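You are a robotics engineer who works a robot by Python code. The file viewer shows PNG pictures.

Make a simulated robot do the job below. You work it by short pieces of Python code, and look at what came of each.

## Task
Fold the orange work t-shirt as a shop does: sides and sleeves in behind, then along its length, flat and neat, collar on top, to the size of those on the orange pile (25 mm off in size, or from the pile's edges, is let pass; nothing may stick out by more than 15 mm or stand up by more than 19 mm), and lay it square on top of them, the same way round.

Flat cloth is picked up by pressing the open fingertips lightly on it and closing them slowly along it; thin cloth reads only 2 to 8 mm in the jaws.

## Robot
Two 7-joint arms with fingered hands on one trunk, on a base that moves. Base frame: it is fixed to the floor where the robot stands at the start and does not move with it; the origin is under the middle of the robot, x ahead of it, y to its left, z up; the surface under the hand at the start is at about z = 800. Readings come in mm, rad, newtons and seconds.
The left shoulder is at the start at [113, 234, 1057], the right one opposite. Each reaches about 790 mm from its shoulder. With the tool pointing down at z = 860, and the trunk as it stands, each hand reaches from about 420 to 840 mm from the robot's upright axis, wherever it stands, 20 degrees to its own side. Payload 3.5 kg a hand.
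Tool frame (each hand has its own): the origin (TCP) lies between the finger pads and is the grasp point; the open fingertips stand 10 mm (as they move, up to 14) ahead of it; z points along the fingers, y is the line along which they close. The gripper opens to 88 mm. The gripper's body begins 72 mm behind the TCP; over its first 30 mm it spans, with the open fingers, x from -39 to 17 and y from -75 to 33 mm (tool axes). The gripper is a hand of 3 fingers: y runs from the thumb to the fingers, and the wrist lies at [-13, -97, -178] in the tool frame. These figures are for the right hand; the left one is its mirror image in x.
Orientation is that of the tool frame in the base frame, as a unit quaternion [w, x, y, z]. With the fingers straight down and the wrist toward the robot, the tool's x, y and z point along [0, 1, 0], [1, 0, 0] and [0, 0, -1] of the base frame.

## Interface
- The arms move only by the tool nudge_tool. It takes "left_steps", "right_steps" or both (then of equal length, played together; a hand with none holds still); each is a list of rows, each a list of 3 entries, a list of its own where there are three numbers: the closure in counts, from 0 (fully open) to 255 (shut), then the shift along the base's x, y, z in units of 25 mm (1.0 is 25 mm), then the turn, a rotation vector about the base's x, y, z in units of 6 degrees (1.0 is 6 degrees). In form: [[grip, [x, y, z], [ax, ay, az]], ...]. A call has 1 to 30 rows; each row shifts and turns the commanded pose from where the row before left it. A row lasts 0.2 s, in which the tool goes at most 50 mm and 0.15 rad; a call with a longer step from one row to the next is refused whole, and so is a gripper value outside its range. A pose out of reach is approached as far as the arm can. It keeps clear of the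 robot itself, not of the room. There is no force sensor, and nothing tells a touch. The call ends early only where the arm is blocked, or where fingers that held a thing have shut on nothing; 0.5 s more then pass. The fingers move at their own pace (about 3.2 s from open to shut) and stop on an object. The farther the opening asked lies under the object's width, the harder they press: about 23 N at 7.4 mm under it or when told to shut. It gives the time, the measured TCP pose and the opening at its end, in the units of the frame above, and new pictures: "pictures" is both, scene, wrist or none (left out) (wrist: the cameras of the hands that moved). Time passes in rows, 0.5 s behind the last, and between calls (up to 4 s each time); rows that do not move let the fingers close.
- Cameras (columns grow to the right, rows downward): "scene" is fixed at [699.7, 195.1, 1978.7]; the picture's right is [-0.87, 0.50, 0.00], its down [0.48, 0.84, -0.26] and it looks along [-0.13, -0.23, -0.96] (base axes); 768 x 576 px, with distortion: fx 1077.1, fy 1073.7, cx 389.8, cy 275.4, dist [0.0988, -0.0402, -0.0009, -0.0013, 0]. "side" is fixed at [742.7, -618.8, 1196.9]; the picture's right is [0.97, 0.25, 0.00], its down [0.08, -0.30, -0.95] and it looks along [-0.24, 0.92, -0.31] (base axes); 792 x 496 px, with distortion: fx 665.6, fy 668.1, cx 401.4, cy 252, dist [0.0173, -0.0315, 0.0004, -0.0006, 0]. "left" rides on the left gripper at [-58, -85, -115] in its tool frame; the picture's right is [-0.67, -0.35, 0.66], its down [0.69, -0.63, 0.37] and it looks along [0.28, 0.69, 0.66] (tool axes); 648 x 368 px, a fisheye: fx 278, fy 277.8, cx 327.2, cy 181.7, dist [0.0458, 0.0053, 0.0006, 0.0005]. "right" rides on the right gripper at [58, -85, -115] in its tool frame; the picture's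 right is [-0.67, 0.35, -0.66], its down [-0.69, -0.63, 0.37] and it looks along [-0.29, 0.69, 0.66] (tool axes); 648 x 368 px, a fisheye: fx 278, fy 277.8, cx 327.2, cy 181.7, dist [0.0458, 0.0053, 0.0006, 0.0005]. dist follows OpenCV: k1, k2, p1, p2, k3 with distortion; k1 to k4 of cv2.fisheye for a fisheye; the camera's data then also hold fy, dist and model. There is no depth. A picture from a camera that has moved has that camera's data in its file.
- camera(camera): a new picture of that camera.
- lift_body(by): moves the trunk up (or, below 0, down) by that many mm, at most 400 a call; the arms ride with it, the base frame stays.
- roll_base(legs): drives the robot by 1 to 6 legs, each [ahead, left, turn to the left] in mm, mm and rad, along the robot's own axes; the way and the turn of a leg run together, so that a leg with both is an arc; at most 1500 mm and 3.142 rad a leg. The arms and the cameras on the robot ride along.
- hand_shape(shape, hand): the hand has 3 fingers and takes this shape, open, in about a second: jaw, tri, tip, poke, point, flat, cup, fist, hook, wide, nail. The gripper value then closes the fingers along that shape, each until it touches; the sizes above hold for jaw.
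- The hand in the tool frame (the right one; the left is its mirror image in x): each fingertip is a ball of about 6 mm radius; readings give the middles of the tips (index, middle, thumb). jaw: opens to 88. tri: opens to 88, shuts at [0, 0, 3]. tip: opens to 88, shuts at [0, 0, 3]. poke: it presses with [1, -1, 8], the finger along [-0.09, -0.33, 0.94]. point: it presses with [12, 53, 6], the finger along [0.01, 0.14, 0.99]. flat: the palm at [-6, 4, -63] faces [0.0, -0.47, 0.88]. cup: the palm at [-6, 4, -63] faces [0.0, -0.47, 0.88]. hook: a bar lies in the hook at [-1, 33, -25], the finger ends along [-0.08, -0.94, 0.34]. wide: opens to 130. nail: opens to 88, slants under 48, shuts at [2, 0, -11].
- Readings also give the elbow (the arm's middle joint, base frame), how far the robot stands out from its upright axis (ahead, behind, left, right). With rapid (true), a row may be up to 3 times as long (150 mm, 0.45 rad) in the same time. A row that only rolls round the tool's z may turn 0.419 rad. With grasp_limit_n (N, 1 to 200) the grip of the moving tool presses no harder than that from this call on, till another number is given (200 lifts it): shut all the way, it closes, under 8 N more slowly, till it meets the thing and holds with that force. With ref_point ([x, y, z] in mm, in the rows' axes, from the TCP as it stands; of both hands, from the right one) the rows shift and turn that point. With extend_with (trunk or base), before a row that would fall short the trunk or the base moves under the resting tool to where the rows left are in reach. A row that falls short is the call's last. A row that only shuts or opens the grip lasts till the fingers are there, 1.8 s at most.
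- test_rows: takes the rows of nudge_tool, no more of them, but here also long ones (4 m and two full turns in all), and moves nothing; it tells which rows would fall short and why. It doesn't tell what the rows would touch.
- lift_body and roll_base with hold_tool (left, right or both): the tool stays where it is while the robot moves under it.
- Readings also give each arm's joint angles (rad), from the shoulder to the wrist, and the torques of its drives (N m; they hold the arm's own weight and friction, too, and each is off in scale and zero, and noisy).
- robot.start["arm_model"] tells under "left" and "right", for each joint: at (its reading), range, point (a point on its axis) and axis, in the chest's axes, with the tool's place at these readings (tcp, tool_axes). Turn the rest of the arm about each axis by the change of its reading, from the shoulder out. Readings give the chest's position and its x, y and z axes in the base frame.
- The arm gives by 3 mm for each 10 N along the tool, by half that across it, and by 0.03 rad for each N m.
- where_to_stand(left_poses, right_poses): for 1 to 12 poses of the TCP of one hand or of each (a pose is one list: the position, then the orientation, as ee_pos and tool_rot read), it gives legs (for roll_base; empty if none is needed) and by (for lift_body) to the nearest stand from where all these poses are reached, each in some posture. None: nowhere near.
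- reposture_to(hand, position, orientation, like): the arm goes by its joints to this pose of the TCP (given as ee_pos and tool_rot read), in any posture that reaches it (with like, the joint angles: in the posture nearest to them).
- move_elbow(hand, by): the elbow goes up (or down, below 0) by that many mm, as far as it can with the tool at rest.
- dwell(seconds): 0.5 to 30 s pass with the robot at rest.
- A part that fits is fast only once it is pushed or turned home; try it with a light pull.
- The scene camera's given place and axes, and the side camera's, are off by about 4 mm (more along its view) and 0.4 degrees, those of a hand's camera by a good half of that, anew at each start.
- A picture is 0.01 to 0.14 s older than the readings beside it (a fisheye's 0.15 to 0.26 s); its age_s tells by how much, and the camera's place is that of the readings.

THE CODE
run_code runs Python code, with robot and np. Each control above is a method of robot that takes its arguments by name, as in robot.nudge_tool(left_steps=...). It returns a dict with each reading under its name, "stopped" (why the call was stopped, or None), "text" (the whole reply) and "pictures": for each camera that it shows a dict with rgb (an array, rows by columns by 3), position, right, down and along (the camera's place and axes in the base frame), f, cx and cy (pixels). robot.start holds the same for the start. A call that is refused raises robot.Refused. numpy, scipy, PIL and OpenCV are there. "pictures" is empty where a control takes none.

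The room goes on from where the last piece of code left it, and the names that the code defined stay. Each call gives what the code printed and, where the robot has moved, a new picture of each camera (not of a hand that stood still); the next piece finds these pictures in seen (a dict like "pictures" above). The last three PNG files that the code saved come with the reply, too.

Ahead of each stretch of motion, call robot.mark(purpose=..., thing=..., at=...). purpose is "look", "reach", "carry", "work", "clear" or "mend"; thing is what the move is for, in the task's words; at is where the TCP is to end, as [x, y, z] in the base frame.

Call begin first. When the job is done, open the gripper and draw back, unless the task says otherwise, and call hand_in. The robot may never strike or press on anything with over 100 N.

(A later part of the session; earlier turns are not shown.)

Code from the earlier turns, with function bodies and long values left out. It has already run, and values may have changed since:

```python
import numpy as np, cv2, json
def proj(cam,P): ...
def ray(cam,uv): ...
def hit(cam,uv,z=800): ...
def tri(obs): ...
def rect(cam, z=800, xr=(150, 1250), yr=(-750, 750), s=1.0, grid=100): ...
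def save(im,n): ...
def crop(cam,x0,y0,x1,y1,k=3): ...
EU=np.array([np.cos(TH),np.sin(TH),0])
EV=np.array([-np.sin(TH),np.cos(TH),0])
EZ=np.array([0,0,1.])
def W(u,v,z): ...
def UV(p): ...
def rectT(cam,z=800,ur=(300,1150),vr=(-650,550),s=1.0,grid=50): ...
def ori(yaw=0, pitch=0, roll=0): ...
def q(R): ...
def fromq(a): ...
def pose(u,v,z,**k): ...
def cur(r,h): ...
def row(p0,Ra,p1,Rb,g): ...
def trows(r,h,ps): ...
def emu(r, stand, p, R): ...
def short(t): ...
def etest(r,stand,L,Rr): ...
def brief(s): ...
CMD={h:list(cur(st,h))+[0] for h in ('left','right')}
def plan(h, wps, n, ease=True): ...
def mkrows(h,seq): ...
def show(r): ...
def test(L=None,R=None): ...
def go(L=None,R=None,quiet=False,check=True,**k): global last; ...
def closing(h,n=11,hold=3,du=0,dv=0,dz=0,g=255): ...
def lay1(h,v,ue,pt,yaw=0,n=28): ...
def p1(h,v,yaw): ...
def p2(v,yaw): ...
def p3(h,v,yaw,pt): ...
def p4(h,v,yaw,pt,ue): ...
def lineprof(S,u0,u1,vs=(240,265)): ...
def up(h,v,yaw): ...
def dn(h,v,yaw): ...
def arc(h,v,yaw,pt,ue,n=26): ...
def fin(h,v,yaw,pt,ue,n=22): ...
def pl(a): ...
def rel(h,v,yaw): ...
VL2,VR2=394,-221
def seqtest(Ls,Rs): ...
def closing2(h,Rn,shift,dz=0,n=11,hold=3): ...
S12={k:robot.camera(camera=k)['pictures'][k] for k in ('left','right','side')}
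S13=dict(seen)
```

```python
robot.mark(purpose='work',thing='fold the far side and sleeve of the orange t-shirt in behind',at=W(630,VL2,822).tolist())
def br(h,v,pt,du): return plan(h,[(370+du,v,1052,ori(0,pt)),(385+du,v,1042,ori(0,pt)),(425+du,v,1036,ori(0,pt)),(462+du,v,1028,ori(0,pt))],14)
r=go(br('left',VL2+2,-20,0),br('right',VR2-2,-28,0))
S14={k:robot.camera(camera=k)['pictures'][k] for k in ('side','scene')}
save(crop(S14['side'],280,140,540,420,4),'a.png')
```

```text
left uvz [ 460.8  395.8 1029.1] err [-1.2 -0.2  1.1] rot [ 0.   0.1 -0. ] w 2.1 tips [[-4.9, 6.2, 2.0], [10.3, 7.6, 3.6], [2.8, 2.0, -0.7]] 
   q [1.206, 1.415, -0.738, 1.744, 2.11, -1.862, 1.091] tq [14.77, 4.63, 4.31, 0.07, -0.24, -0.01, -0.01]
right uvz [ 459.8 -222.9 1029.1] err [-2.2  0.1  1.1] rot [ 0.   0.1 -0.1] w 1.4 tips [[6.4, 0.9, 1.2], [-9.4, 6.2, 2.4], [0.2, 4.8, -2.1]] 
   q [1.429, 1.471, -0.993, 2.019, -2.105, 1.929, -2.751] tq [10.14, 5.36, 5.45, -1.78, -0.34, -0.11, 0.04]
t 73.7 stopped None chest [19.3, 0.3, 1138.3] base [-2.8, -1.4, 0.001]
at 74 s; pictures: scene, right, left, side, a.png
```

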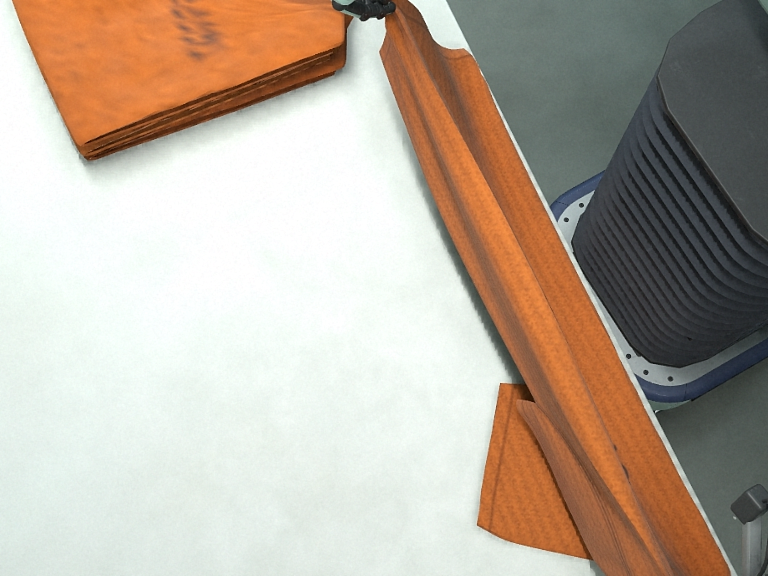

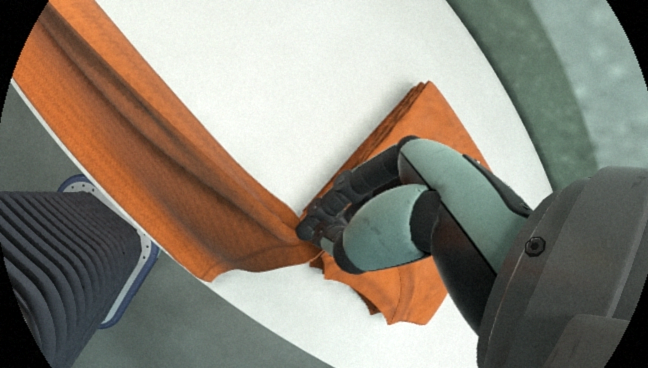

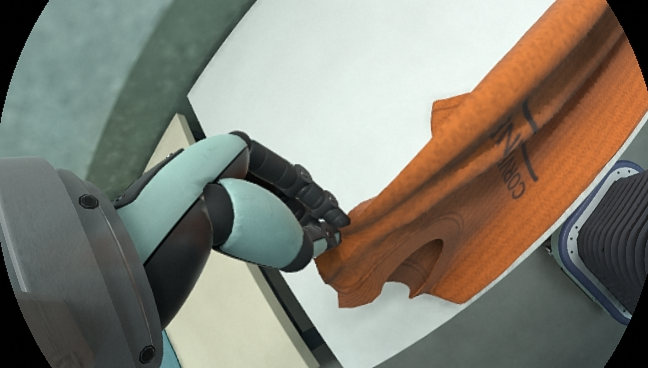

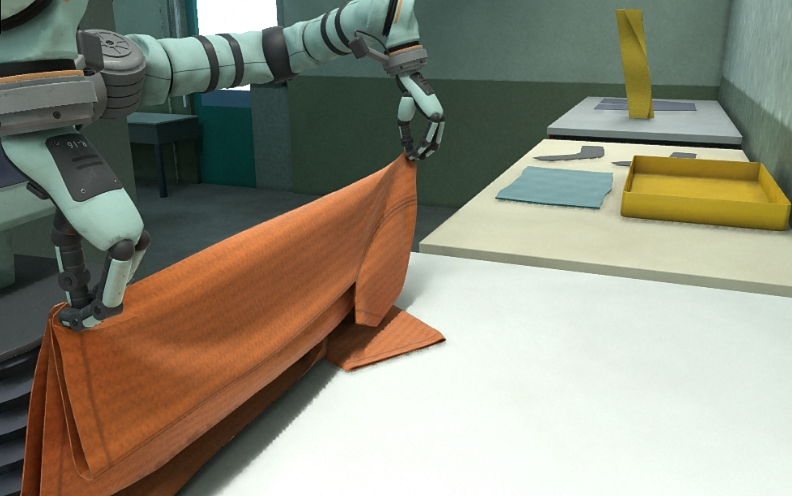

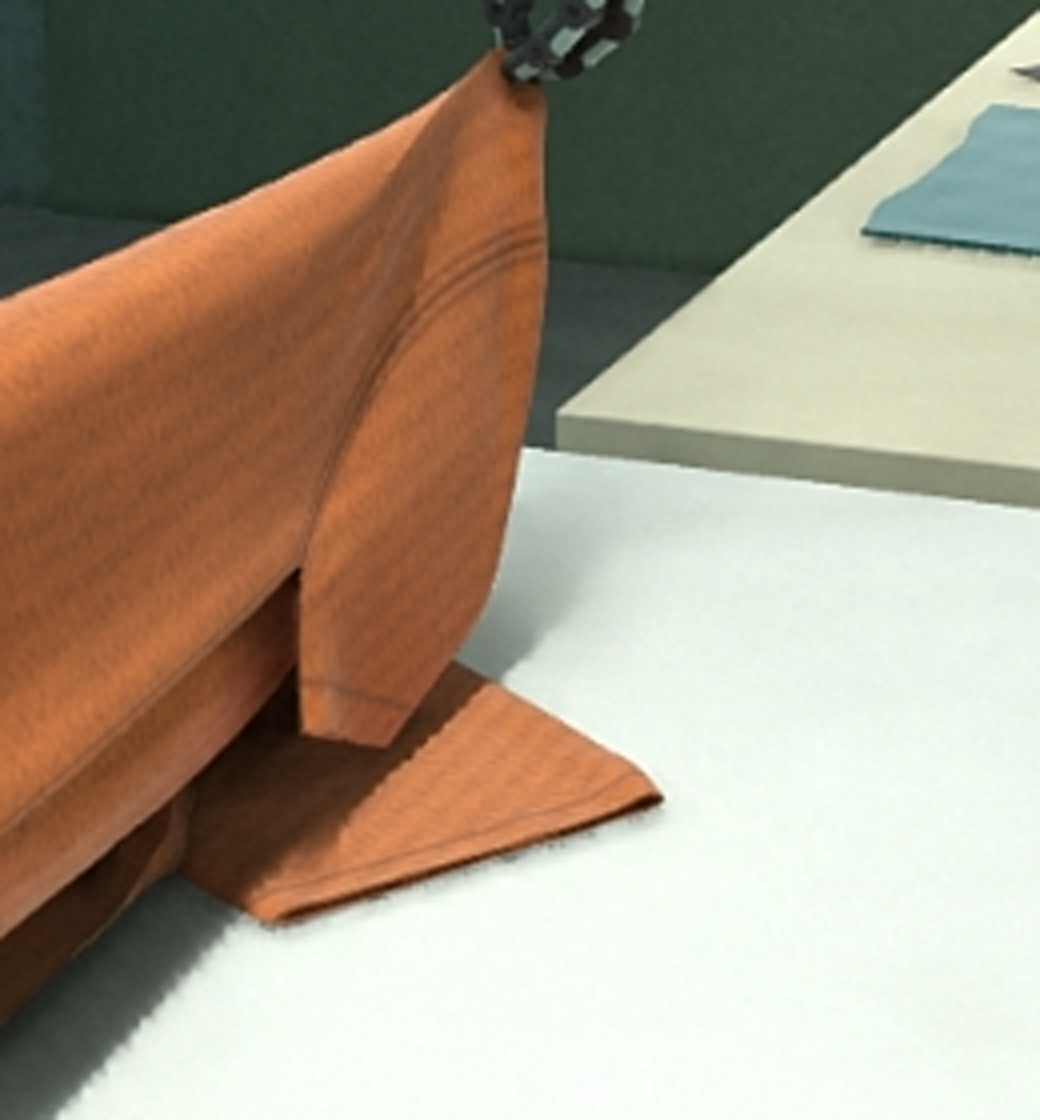

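```python
def ly(h,v,p0,p1,p2): return plan(h,[(495,v,985,ori(0,p0)),(528,v,938,ori(0,p1)),(572,v,885,ori(0,p1)),(612,v,842,ori(0,p2))],19)
r=go(ly('left',VL2+2,-22,-24,-19),ly('right',VR2-2,-32,-36,-30))
S15={k:robot.camera(camera=k)['pictures'][k] for k in ('side','scene')}
save(rectT(S15['scene'],z=808,ur=(300,700),vr=(-300,480),s=1.7),'a.png')
```

```text
left uvz [611.5 396.  842.7] err [-0.5 -0.   0.7] rot [ 0.  -0.1 -0.2] w 2.1 tips [[-4.7, 4.9, 1.6], [10.3, 7.6, 3.6], [2.8, 2.0, -0.7]] 
   q [1.208, 0.787, -0.819, 0.85, 1.588, -1.454, 0.532] tq [21.18, 3.94, 2.75, 1.89, -0.11, 0.13, 0.05]
right uvz [ 610.1 -223.9  842.4] err [-1.9 -0.9  0.4] rot [-0.1  0.2 -0.1] w 1.4 tips [[6.0, -0.1, 1.3], [-9.4, 6.2, 2.4], [0.2, 4.8, -2.1]] 
   q [1.269, 0.956, -1.147, 1.194, -2.227, 1.58, -2.991] tq [14.85, 6.76, 4.95, -0.51, -0.14, -0.22, -0.03]
t 78.5 stopped None chest [20.3, 0.0, 1138.6] base [-2.8, -1.4, 0.001]
at 79 s; pictures: scene, right, left, side, a.png
```

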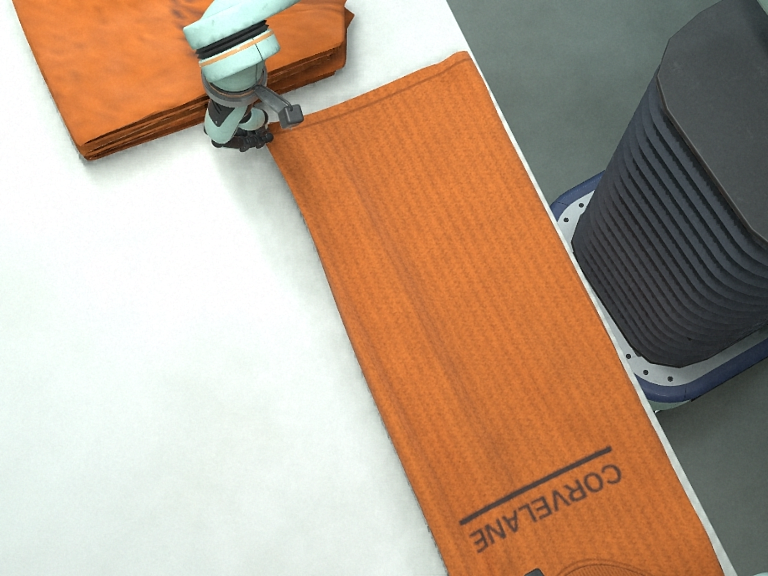

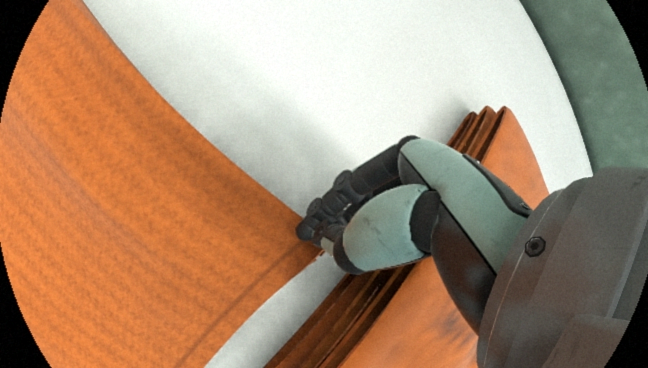

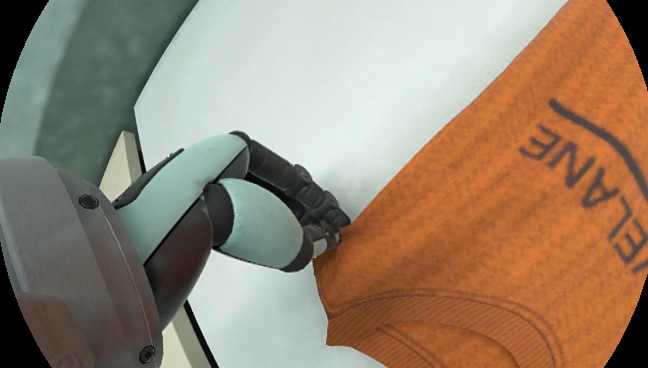

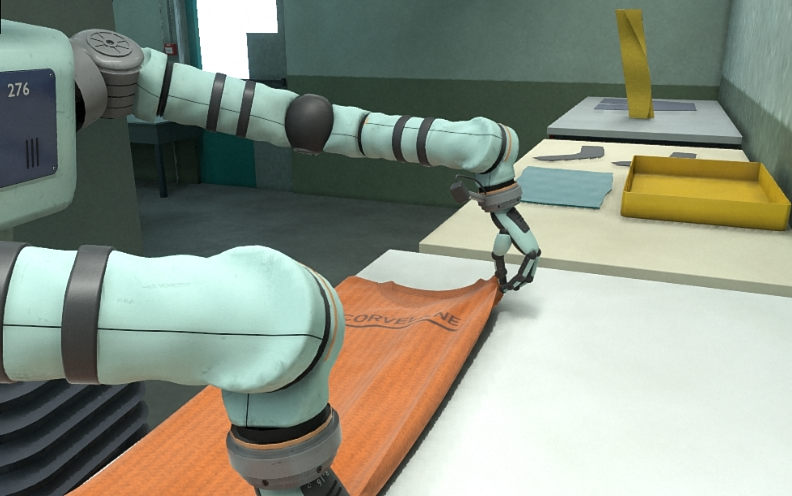

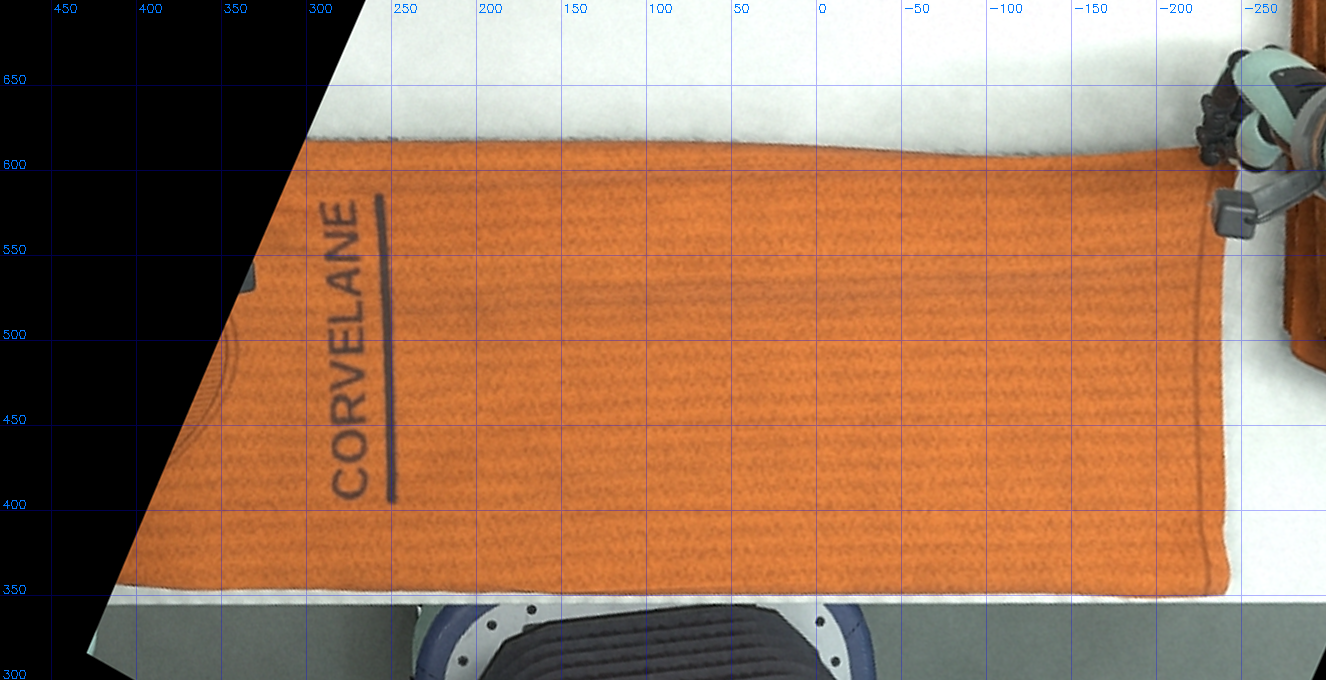

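```python
r=go(plan('left',[(628,VL2+2,830,ori(0,-16)),(636,VL2+2,819,ori(0,-13))],7),plan('right',[(627,VR2-2,830,ori(0,-27)),(634,VR2-2,819,ori(0,-24))],7))
S16={k:robot.camera(camera=k)['pictures'][k] for k in ('side','scene')}
save(rectT(S16['scene'],z=808,ur=(300,700),vr=(-300,480),s=1.7),'a.png')
save(crop(S16['side'],300,240,560,440,4),'b.png')
pl(lineprof(S16,425,605))
```

```text
left uvz [635.7 395.7 819.6] err [-0.3 -0.3  0.6] rot [ 0.1 -0.2 -0.1] w 2.1 tips [[-4.7, 4.9, 1.6], [10.3, 7.6, 3.6], [2.8, 2.0, -0.7]] 
   q [1.194, 0.73, -0.812, 0.752, 1.491, -1.251, 0.415] tq [22.29, 4.1, 2.52, 1.97, 0.01, 0.08, 0.03]
right uvz [ 632.2 -223.5  819.6] err [-1.8 -0.5  0.6] rot [ 0.1  0.  -0.1] w 1.4 tips [[6.0, -0.1, 1.3], [-9.4, 6.2, 2.4], [0.2, 4.8, -2.1]] 
   q [1.223, 0.918, -1.121, 1.15, -2.267, 1.433, -2.937] tq [15.14, 6.17, 5.06, -0.42, -0.26, -0.14, -0.03]
t 80.7 stopped None chest [20.2, 0.0, 1138.6] base [-2.8, -1.4, 0.001]
[(425, 250.7, 812.5), (435, 250.8, 811.0), (445, 251.1, 810.0), (455, 251.4, 809.8), (465, 251.8, 810.0), (475, 251.9, 810.0), (485, 252.3, 810.2), (495, 252.5, 810.0), (505, 252.9, 810.2), (515, 253.0, 812.0), (525, 253.0, 814.2), (535, 253.5, 825.5), (545, 254.1, 822.2), (555, 254.7, 825.2), (565, 255.0, 825.8), (575, 254.9, 823.8), (585, 255.5, 819.0), (595, 256.6, 815.0)]
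at 81 s; pictures: scene, right, left, side, a.png, b.png
```

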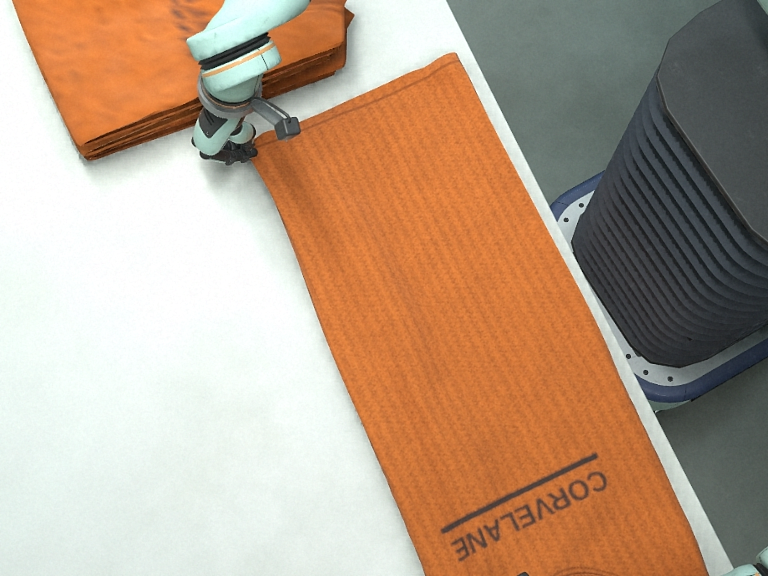

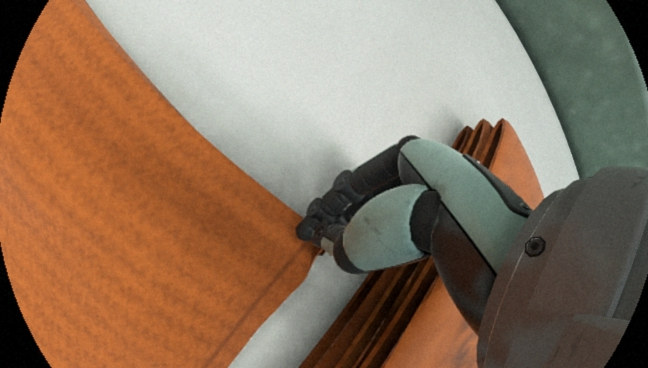

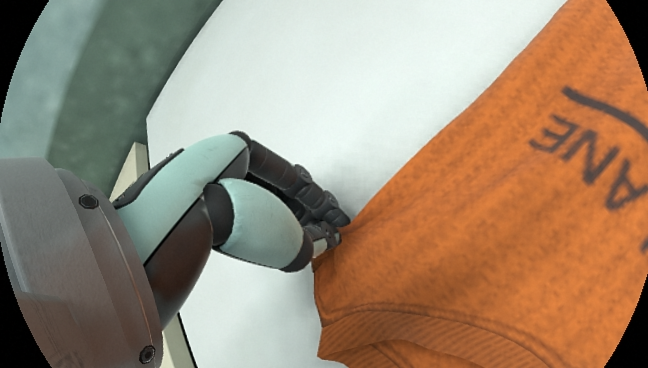

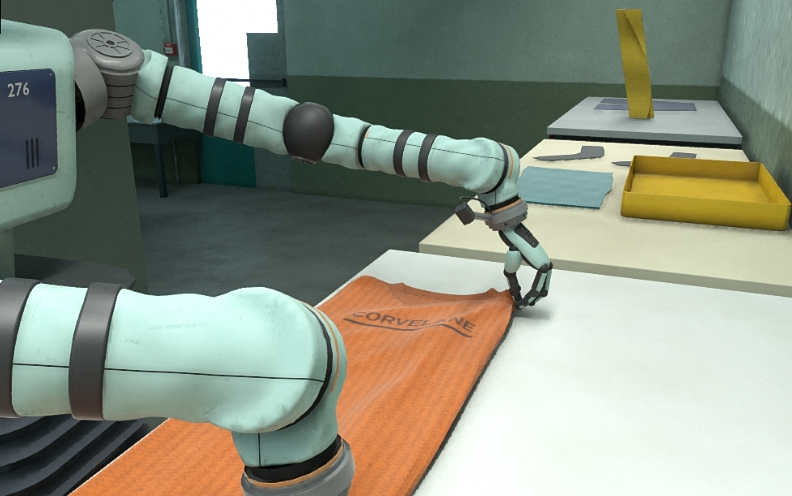

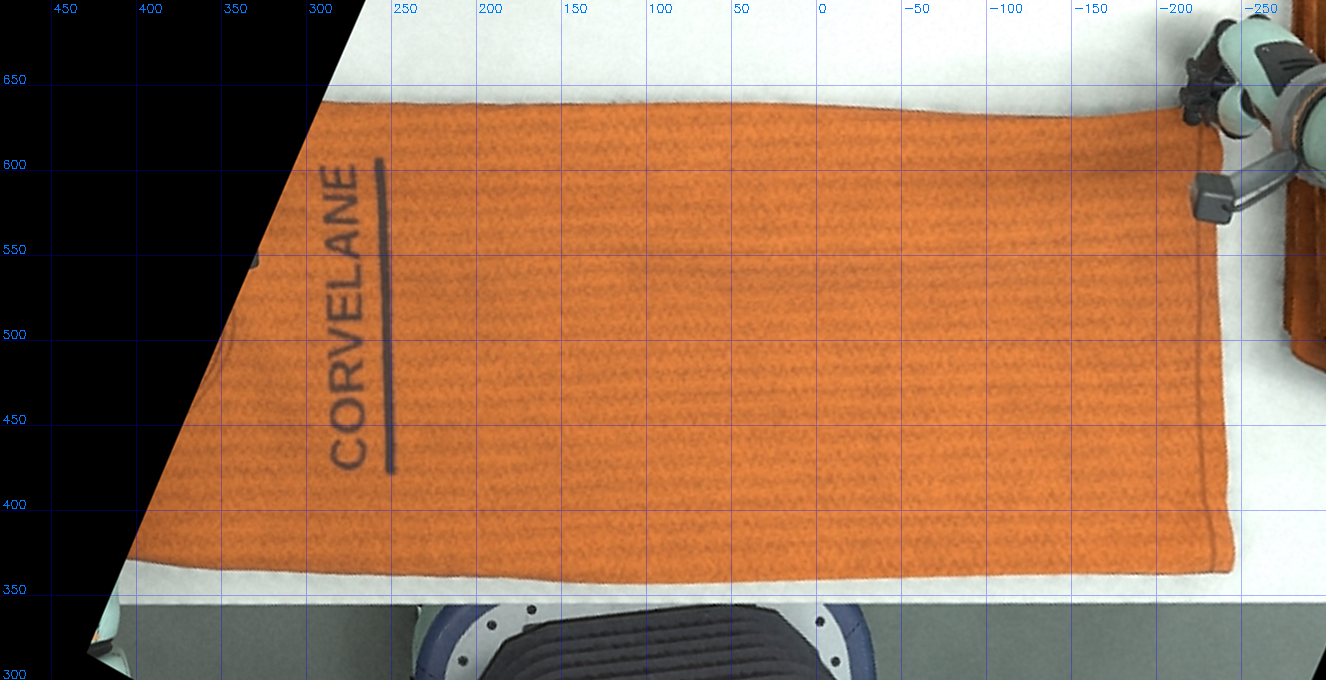

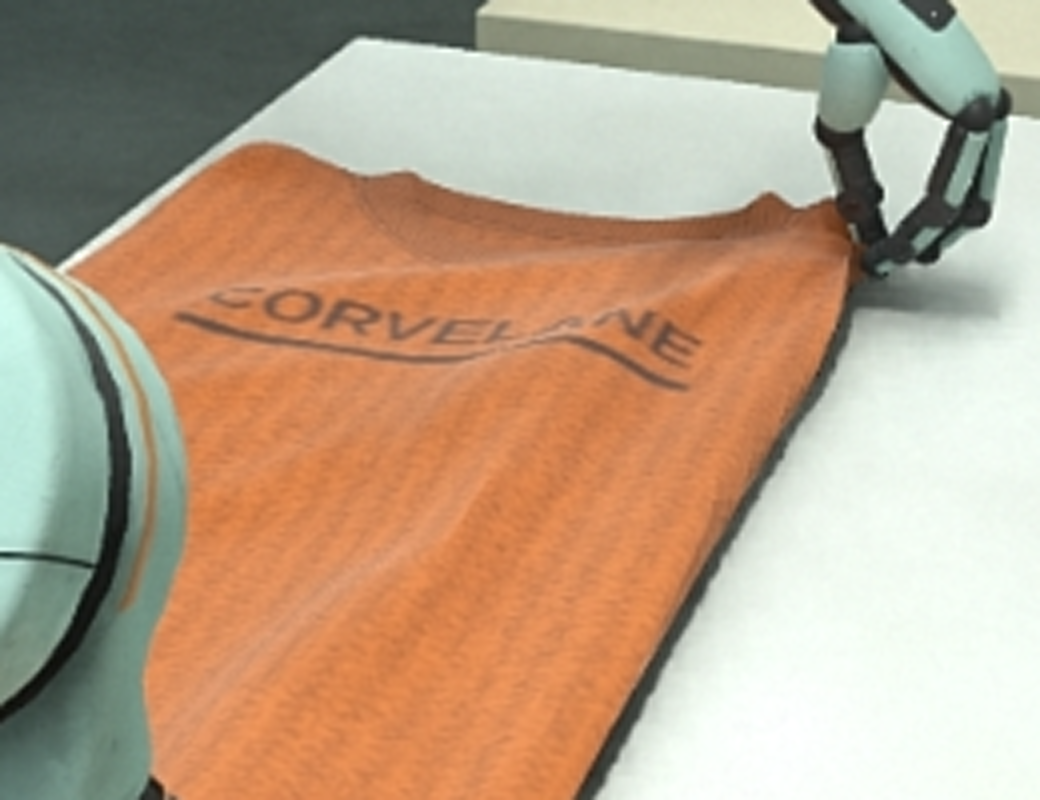

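```python
robot.mark(purpose='clear',thing='far side fold of the orange t-shirt',at=W(600,VL2,900).tolist())
def rel2(h,v,end):
    p,R,_=CMD[h]
    a=[(p+W(du,0,dz),R,g) for du,dz,g in ((0,0,228),(1,0,206),(3,2,186),(5,5,168),(6,10,152),(6,17,140))]
    keep=list(CMD[h]); CMD[h]=list(a[-1])
    b=plan(h,[(632,v,865,ori(0,-8),128),end],9); CMD[h]=keep
    return a+b
r=go(rel2('left',VL2+2,(600,VL2-10,925,ori(-10,0),128)),rel2('right',VR2-2,(540,VR2+5,925,ori(0,0),128)))
```

```text
Traceback (most recent call last):
  File "code49", line 9, in <module>
    r=go(rel2('left',VL2+2,(600,VL2-10,925,ori(-10,0),128)),rel2('right',VR2-2,(540,VR2+5,925,ori(0,0),128)))
  File "code9", line 44, in go
    r=robot.nudge_tool(**kw,**k)
Refused: row 8 steps farther than a row can; nothing moved
at 81 s; pictures: scene, side
```

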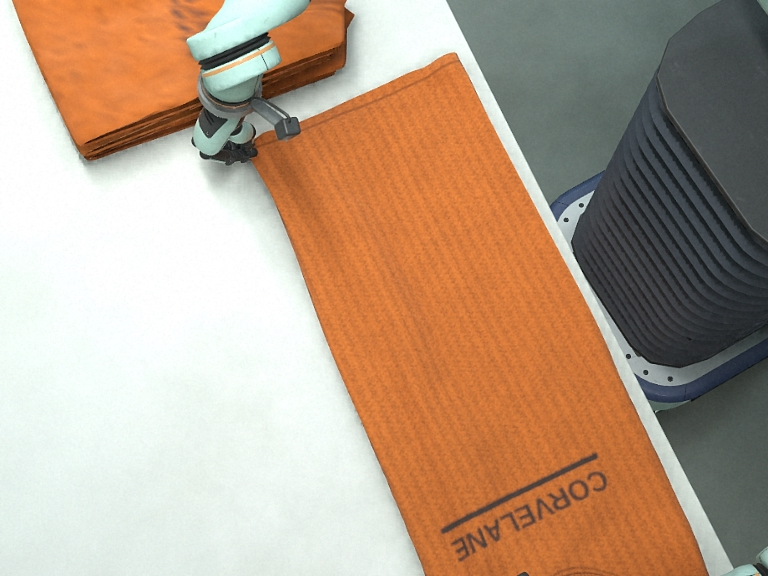

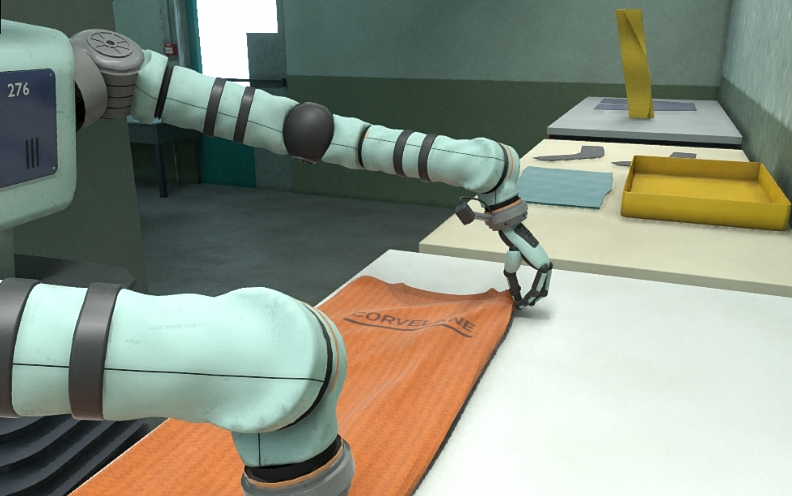

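```python
def rel2(h,v,pt,end):
    p,R,_=CMD[h]
    a=[(p+W(du,0,dz),R,g) for du,dz,g in ((0,0,228),(1,0,206),(3,2,186),(5,5,168),(6,10,152),(6,17,140))]
    keep=list(CMD[h]); CMD[h]=list(a[-1])
    b=plan(h,[(632,v,865,ori(0,pt),128),end],9); CMD[h]=keep
    return a+b
r=go(rel2('left',VL2+2,-9,(590,VL2-10,925,ori(-10,0),128)),rel2('right',VR2-2,-18,(520,VR2+5,925,ori(0,0),128)))
```

```text
left uvz [588.  383.3 926. ] err [-2.  -0.7  1. ] rot [ 0.1 -0.1 -0.1] w 43.2 tips [[-5.1, 28.1, 2.6], [8.8, 27.9, 3.5], [0.1, -28.0, 2.5]] 
   q [1.021, 1.093, -0.681, 1.456, 1.536, -1.25, 0.559] tq [18.31, 4.62, 4.17, 1.27, 0.15, 0.16, 0.06]
right uvz [ 517.3 -216.4  925.4] err [-2.7 -0.4  0.4] rot [ 0.3 -0.  -0.1] w 42.3 tips [[4.7, 28.5, 3.2], [-8.8, 26.2, 3.1], [0.0, -28.1, 2.0]] 
   q [1.066, 1.419, -0.984, 2.197, -2.683, 1.45, -2.267] tq [10.56, 6.2, 5.15, -0.71, -0.34, -0.25, -0.02]
t 84.6 stopped None chest [19.2, -0.0, 1138.7] base [-2.8, -1.4, 0.001]
at 85 s; pictures: scene, right, left, side
```

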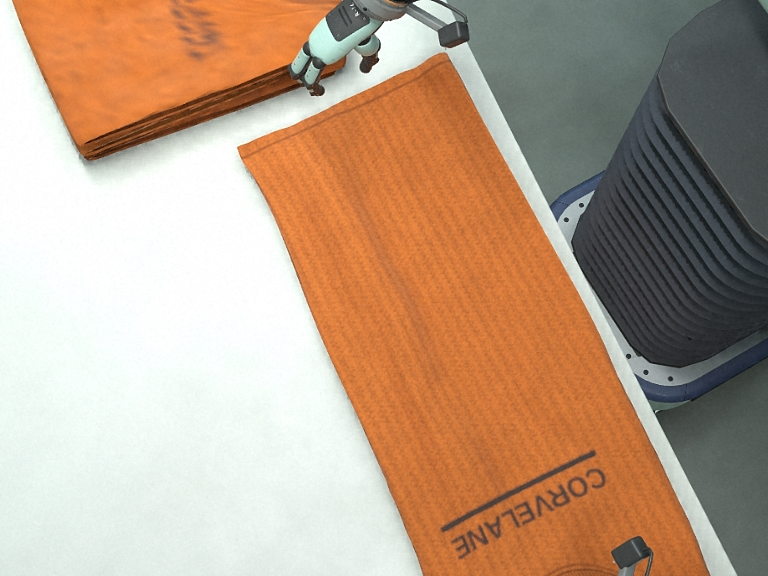

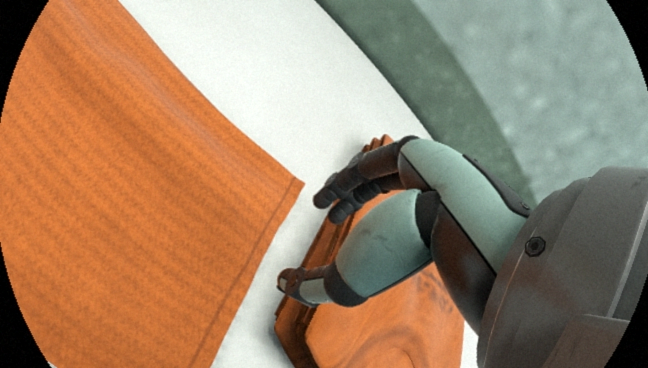

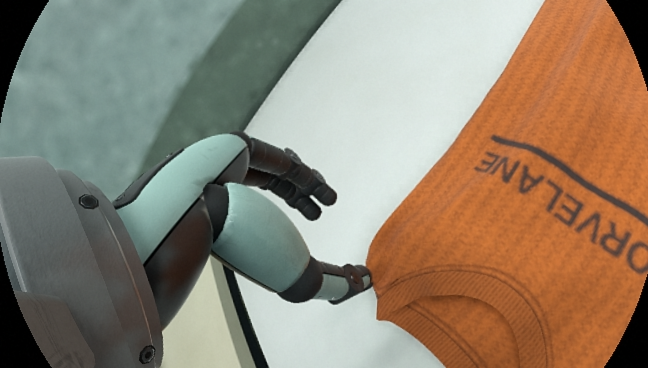

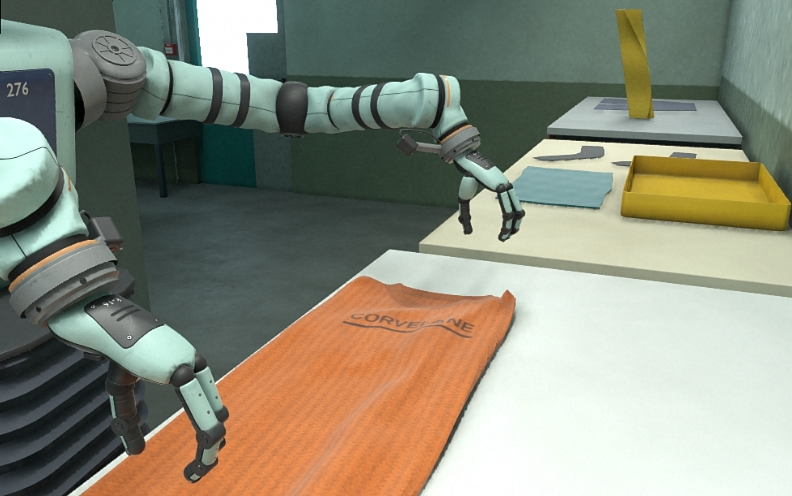

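```python
S17=dict(seen)
save(rectT(S17['scene'],z=810,ur=(300,720),vr=(-300,480),s=1.7),'a.png')
save(crop(S17['side'],260,250,560,496,4),'b.png')
save(rectT(S17['left'],z=812,ur=(400,720),vr=(100,480),s=2.5),'c.png')
pl(lineprof(S17,430,605))
```

```text
[(430, 250.2, 807.8), (440, 249.3, 807.8), (450, 248.8, 807.8), (460, 250.6, 808.5), (470, 248.4, 811.0), (480, 248.8, 810.5), (490, 249.3, 809.2), (500, 250.1, 808.8), (510, 249.8, 809.5), (520, 250.4, 811.5), (530, 250.9, 823.2), (540, 251.3, 821.8), (550, 252.1, 824.5), (560, 252.5, 825.5), (570, 253.0, 822.5), (580, 253.9, 818.2), (590, 254.7, 814.8), (600, 255.7, 814.5)]
at 85 s; pictures: a.png, b.png, c.png
```

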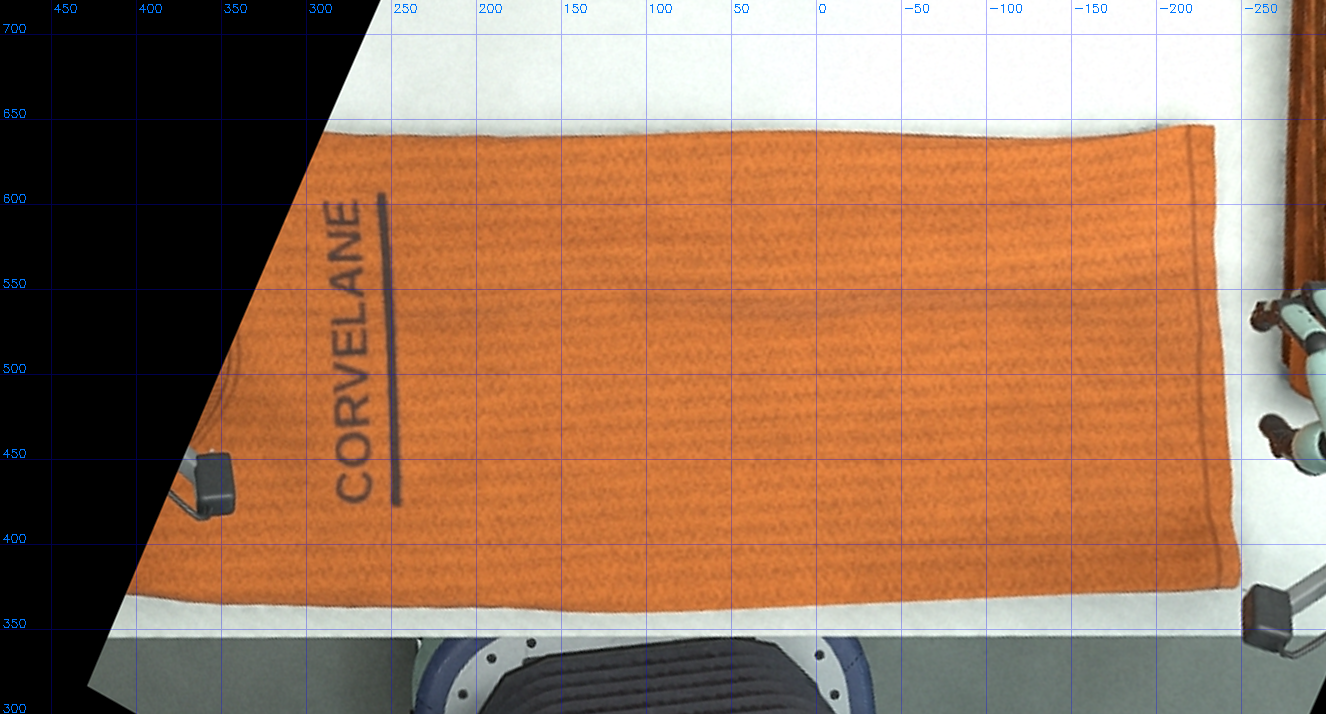

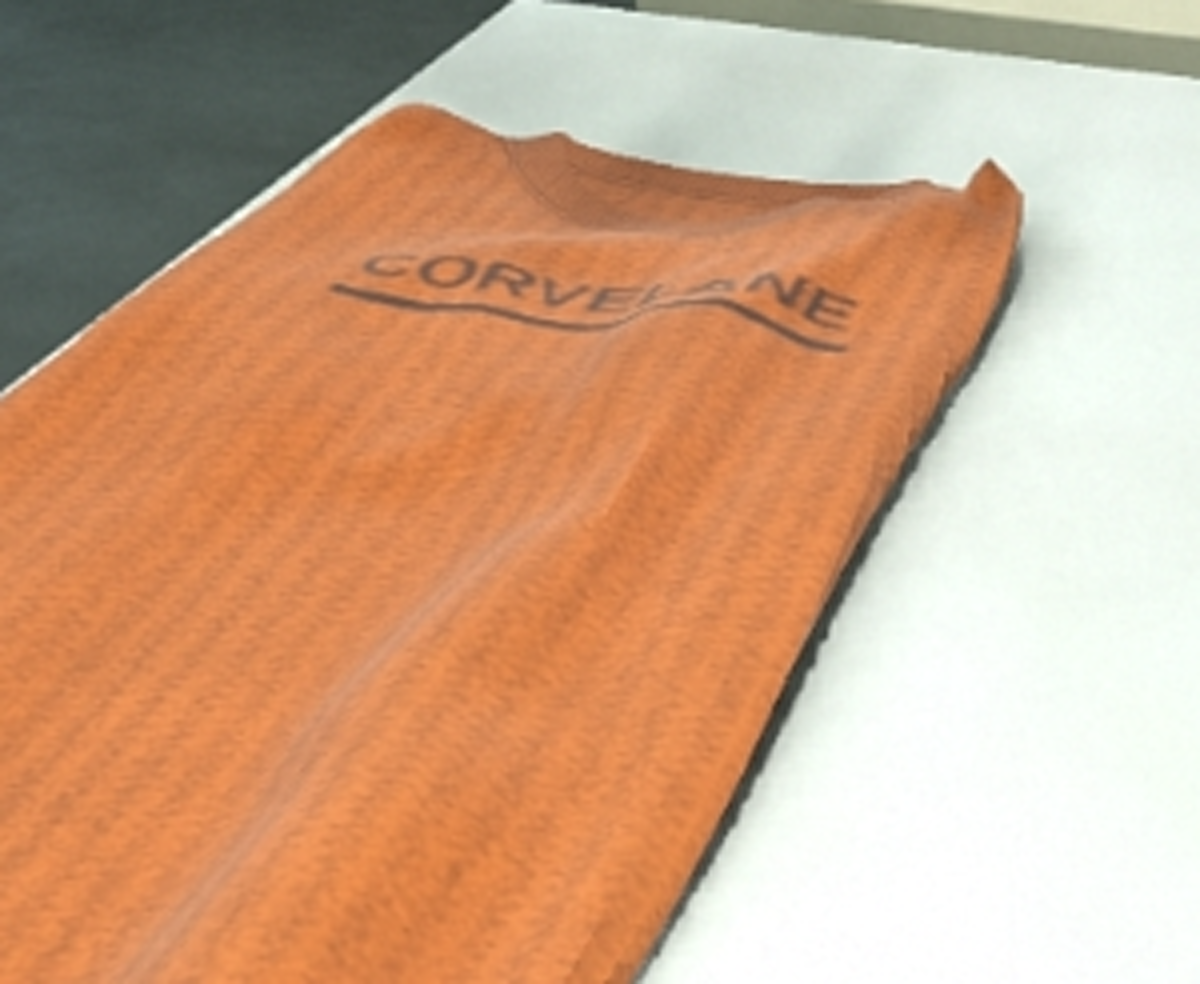

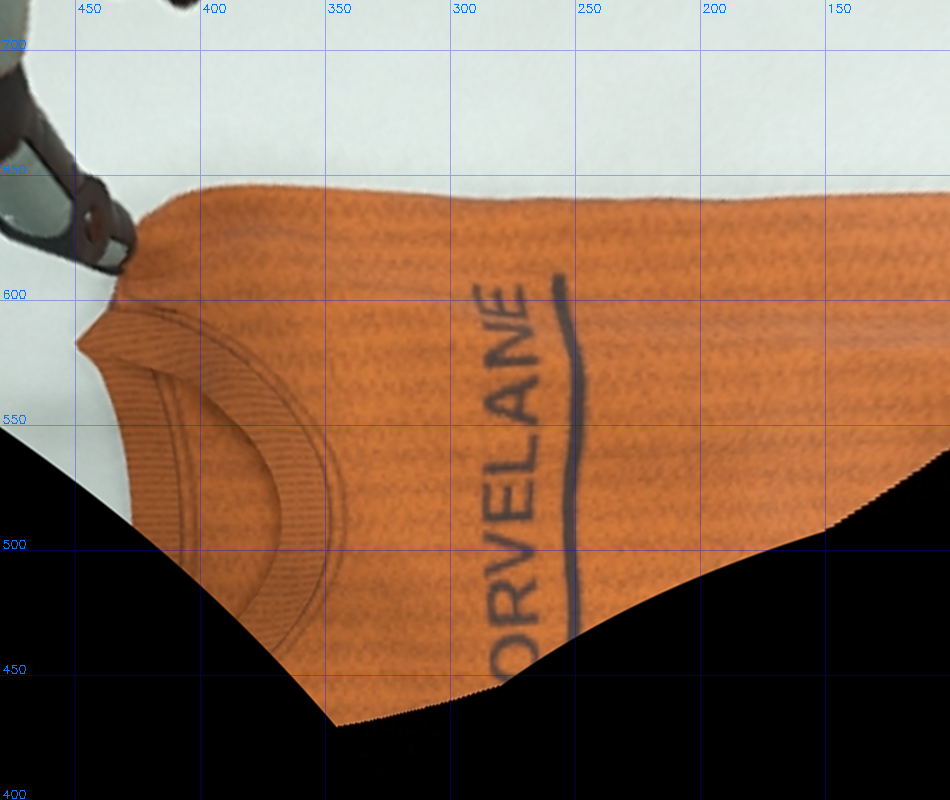

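```python
from scipy import ndimage as ndi
def avg(k,n=8):
    ps=[robot.camera(camera=k)['pictures'][k] for i in range(n)]
    c=dict(ps[-1]); c['f32']=np.mean([p['rgb'].astype(np.float32) for p in ps],0); c['rgb']=c['f32'].round().astype(np.uint8); return c
def samp(cam,U,V,Z,ch=None):
    P=U[...,None]*EU+V[...,None]*EV+np.asarray(Z)[...,None]*EZ
    uv=proj(cam,P).astype(np.float32)
    g=cam['f32'] if 'f32' in cam else cam['rgb'].astype(np.float32)
    g=np.log(g[...,0]*0.6+g[...,1]*0.4+5)
    return cv2.remap(g,uv[...,0],uv[...,1],cv2.INTER_CUBIC,borderValue=0)
def sweep(c1,c2,ur,vr,zs,su=1.0,sv=2.5,wu=6,wv=12,off=(0,0)):
    us=np.arange(ur[1],ur[0],-1.);vs=np.arange(vr[1],vr[0],-1.);V,U=np.meshgrid(vs,us)
    def bp(a): return ndi.gaussian_filter(a,(su,sv))-ndi.gaussian_filter(a,(5,6))
    out=[]
    for z in zs:
        Z=np.full_like(U,z);a=bp(samp(c1,U,V,Z));b=bp(samp(c2,U+off[0],V+off[1],Z))
        f=lambda x:ndi.gaussian_filter(x,(wu,wv))
        out.append(f(a*b)/np.sqrt(f(a*a)*f(b*b)+1e-12))
    return np.array(out)
def hshow(H,lo,hi,ur,vr,s=1.7,conf=None):
    im=cv2.applyColorMap((np.clip((H-lo)/(hi-lo),0,1)*255).astype(np.uint8),cv2.COLORMAP_TURBO)[...,::-1].copy()
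    if conf is not None: im[conf]=im[conf]//4
    im=cv2.resize(im,None,fx=s,fy=s,interpolation=cv2.INTER_NEAREST)
    for u in range(int(np.ceil(ur[0]/25))*25,ur[1],25):
        for v in range(int(np.ceil(vr[0]/50))*50,vr[1],50):
            i,j=min(ur[1]-u,H.shape[0]-1),min(vr[1]-v,H.shape[1]-1)
            cv2.putText(im,'%d'%round(H[i,j]-lo),(int(j*s)-6,int(i*s)+4),0,0.4,(255,255,255),1)
    for u in range(int(np.ceil(ur[0]/50))*50,ur[1],50): cv2.putText(im,str(u),(2,int((ur[1]-u)*s)+14),0,0.4,(0,0,0),1)
    for v in range(int(np.ceil(vr[0]/50))*50,vr[1],50): cv2.putText(im,str(v),(int((vr[1]-v)*s)-10,12),0,0.4,(0,0,0),1)
    return im
A17={k:avg(k) for k in ('scene','side','left','right')}
ur=(340,670);vr=(-260,460);zs=np.arange(798,836,1.)
C=sweep(A17['scene'],A17['side'],ur,vr,zs,off=(-5,0))
H=zs[C.argmax(0)]
save(hshow(H,800,832,ur,vr,conf=C.max(0)<0.35),'a.png')
save(crop(A17['side'],200,250,560,496,3.5),'b.png')
```

```text
at 85 s; pictures: a.png, b.png
```

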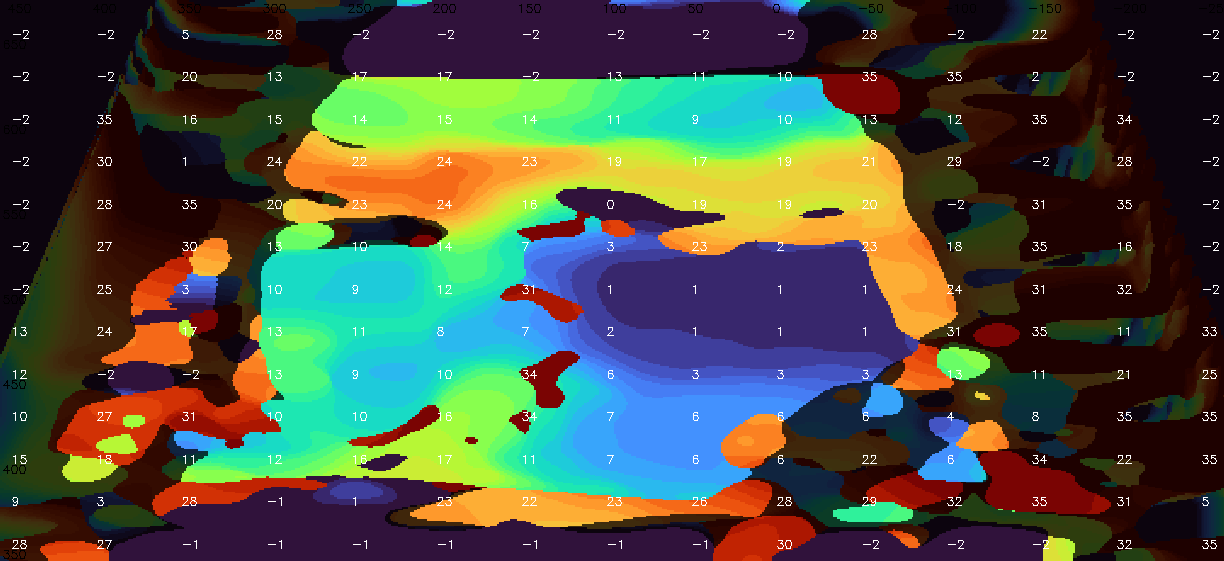

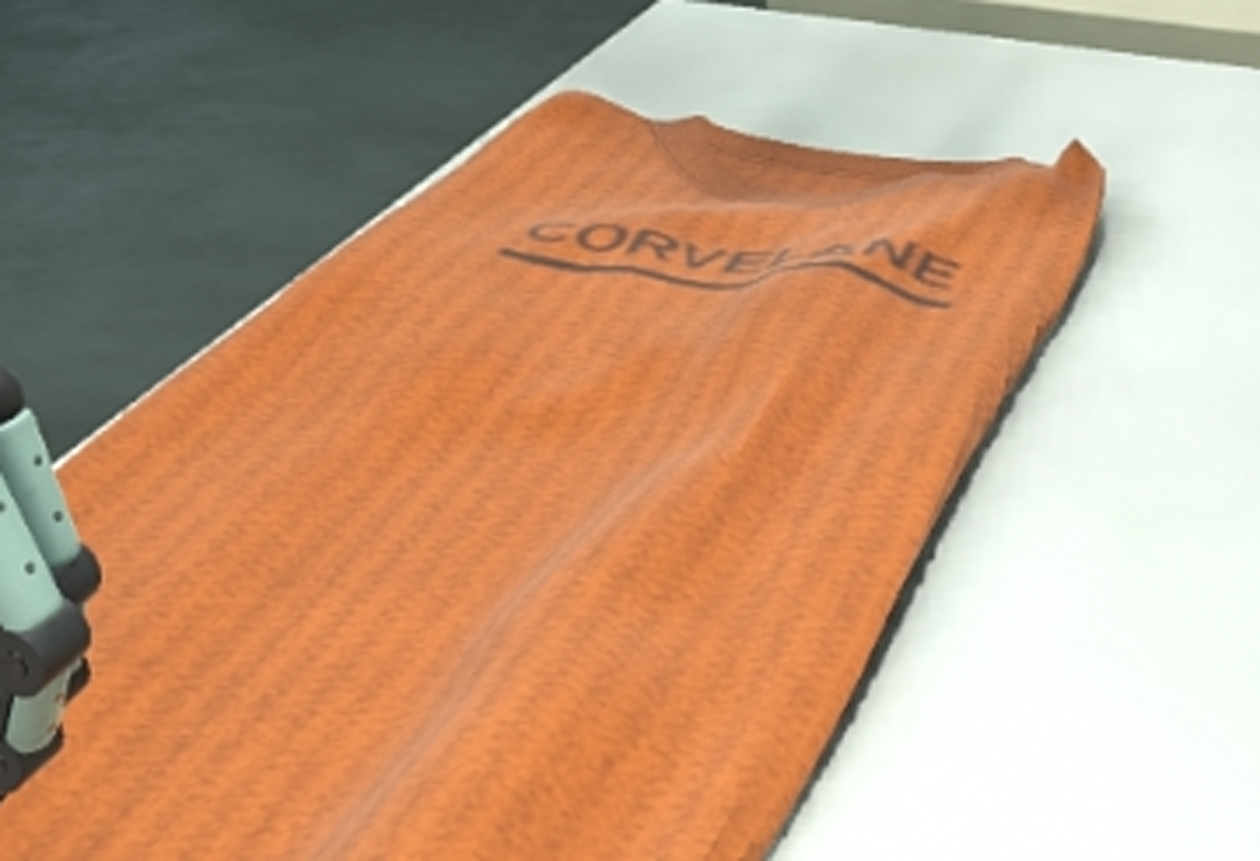

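```python
C=sweep(A17['scene'],A17['right'],ur,vr,zs,wv=9)
H2=zs[C.argmax(0)]
im1=hshow(H2,802,834,ur,vr,conf=C.max(0)<0.35)
C=sweep(A17['side'],A17['left'],ur,vr,zs,off=(7,2),wv=9)
H3=zs[C.argmax(0)]
im2=hshow(H3,801,833,ur,vr,conf=C.max(0)<0.3)
save(np.vstack([im1,im2]),'a.png')
save(np.hstack([crop(A17['right'],170,140,330,368,4),np.vstack([crop(A17['scene'],225,70,385,184,4)]*2)]),'b.png')
save(crop(S14['side'],0,280,330,496,4),'c.png')
```

```text
at 85 s; pictures: a.png, b.png, c.png
```

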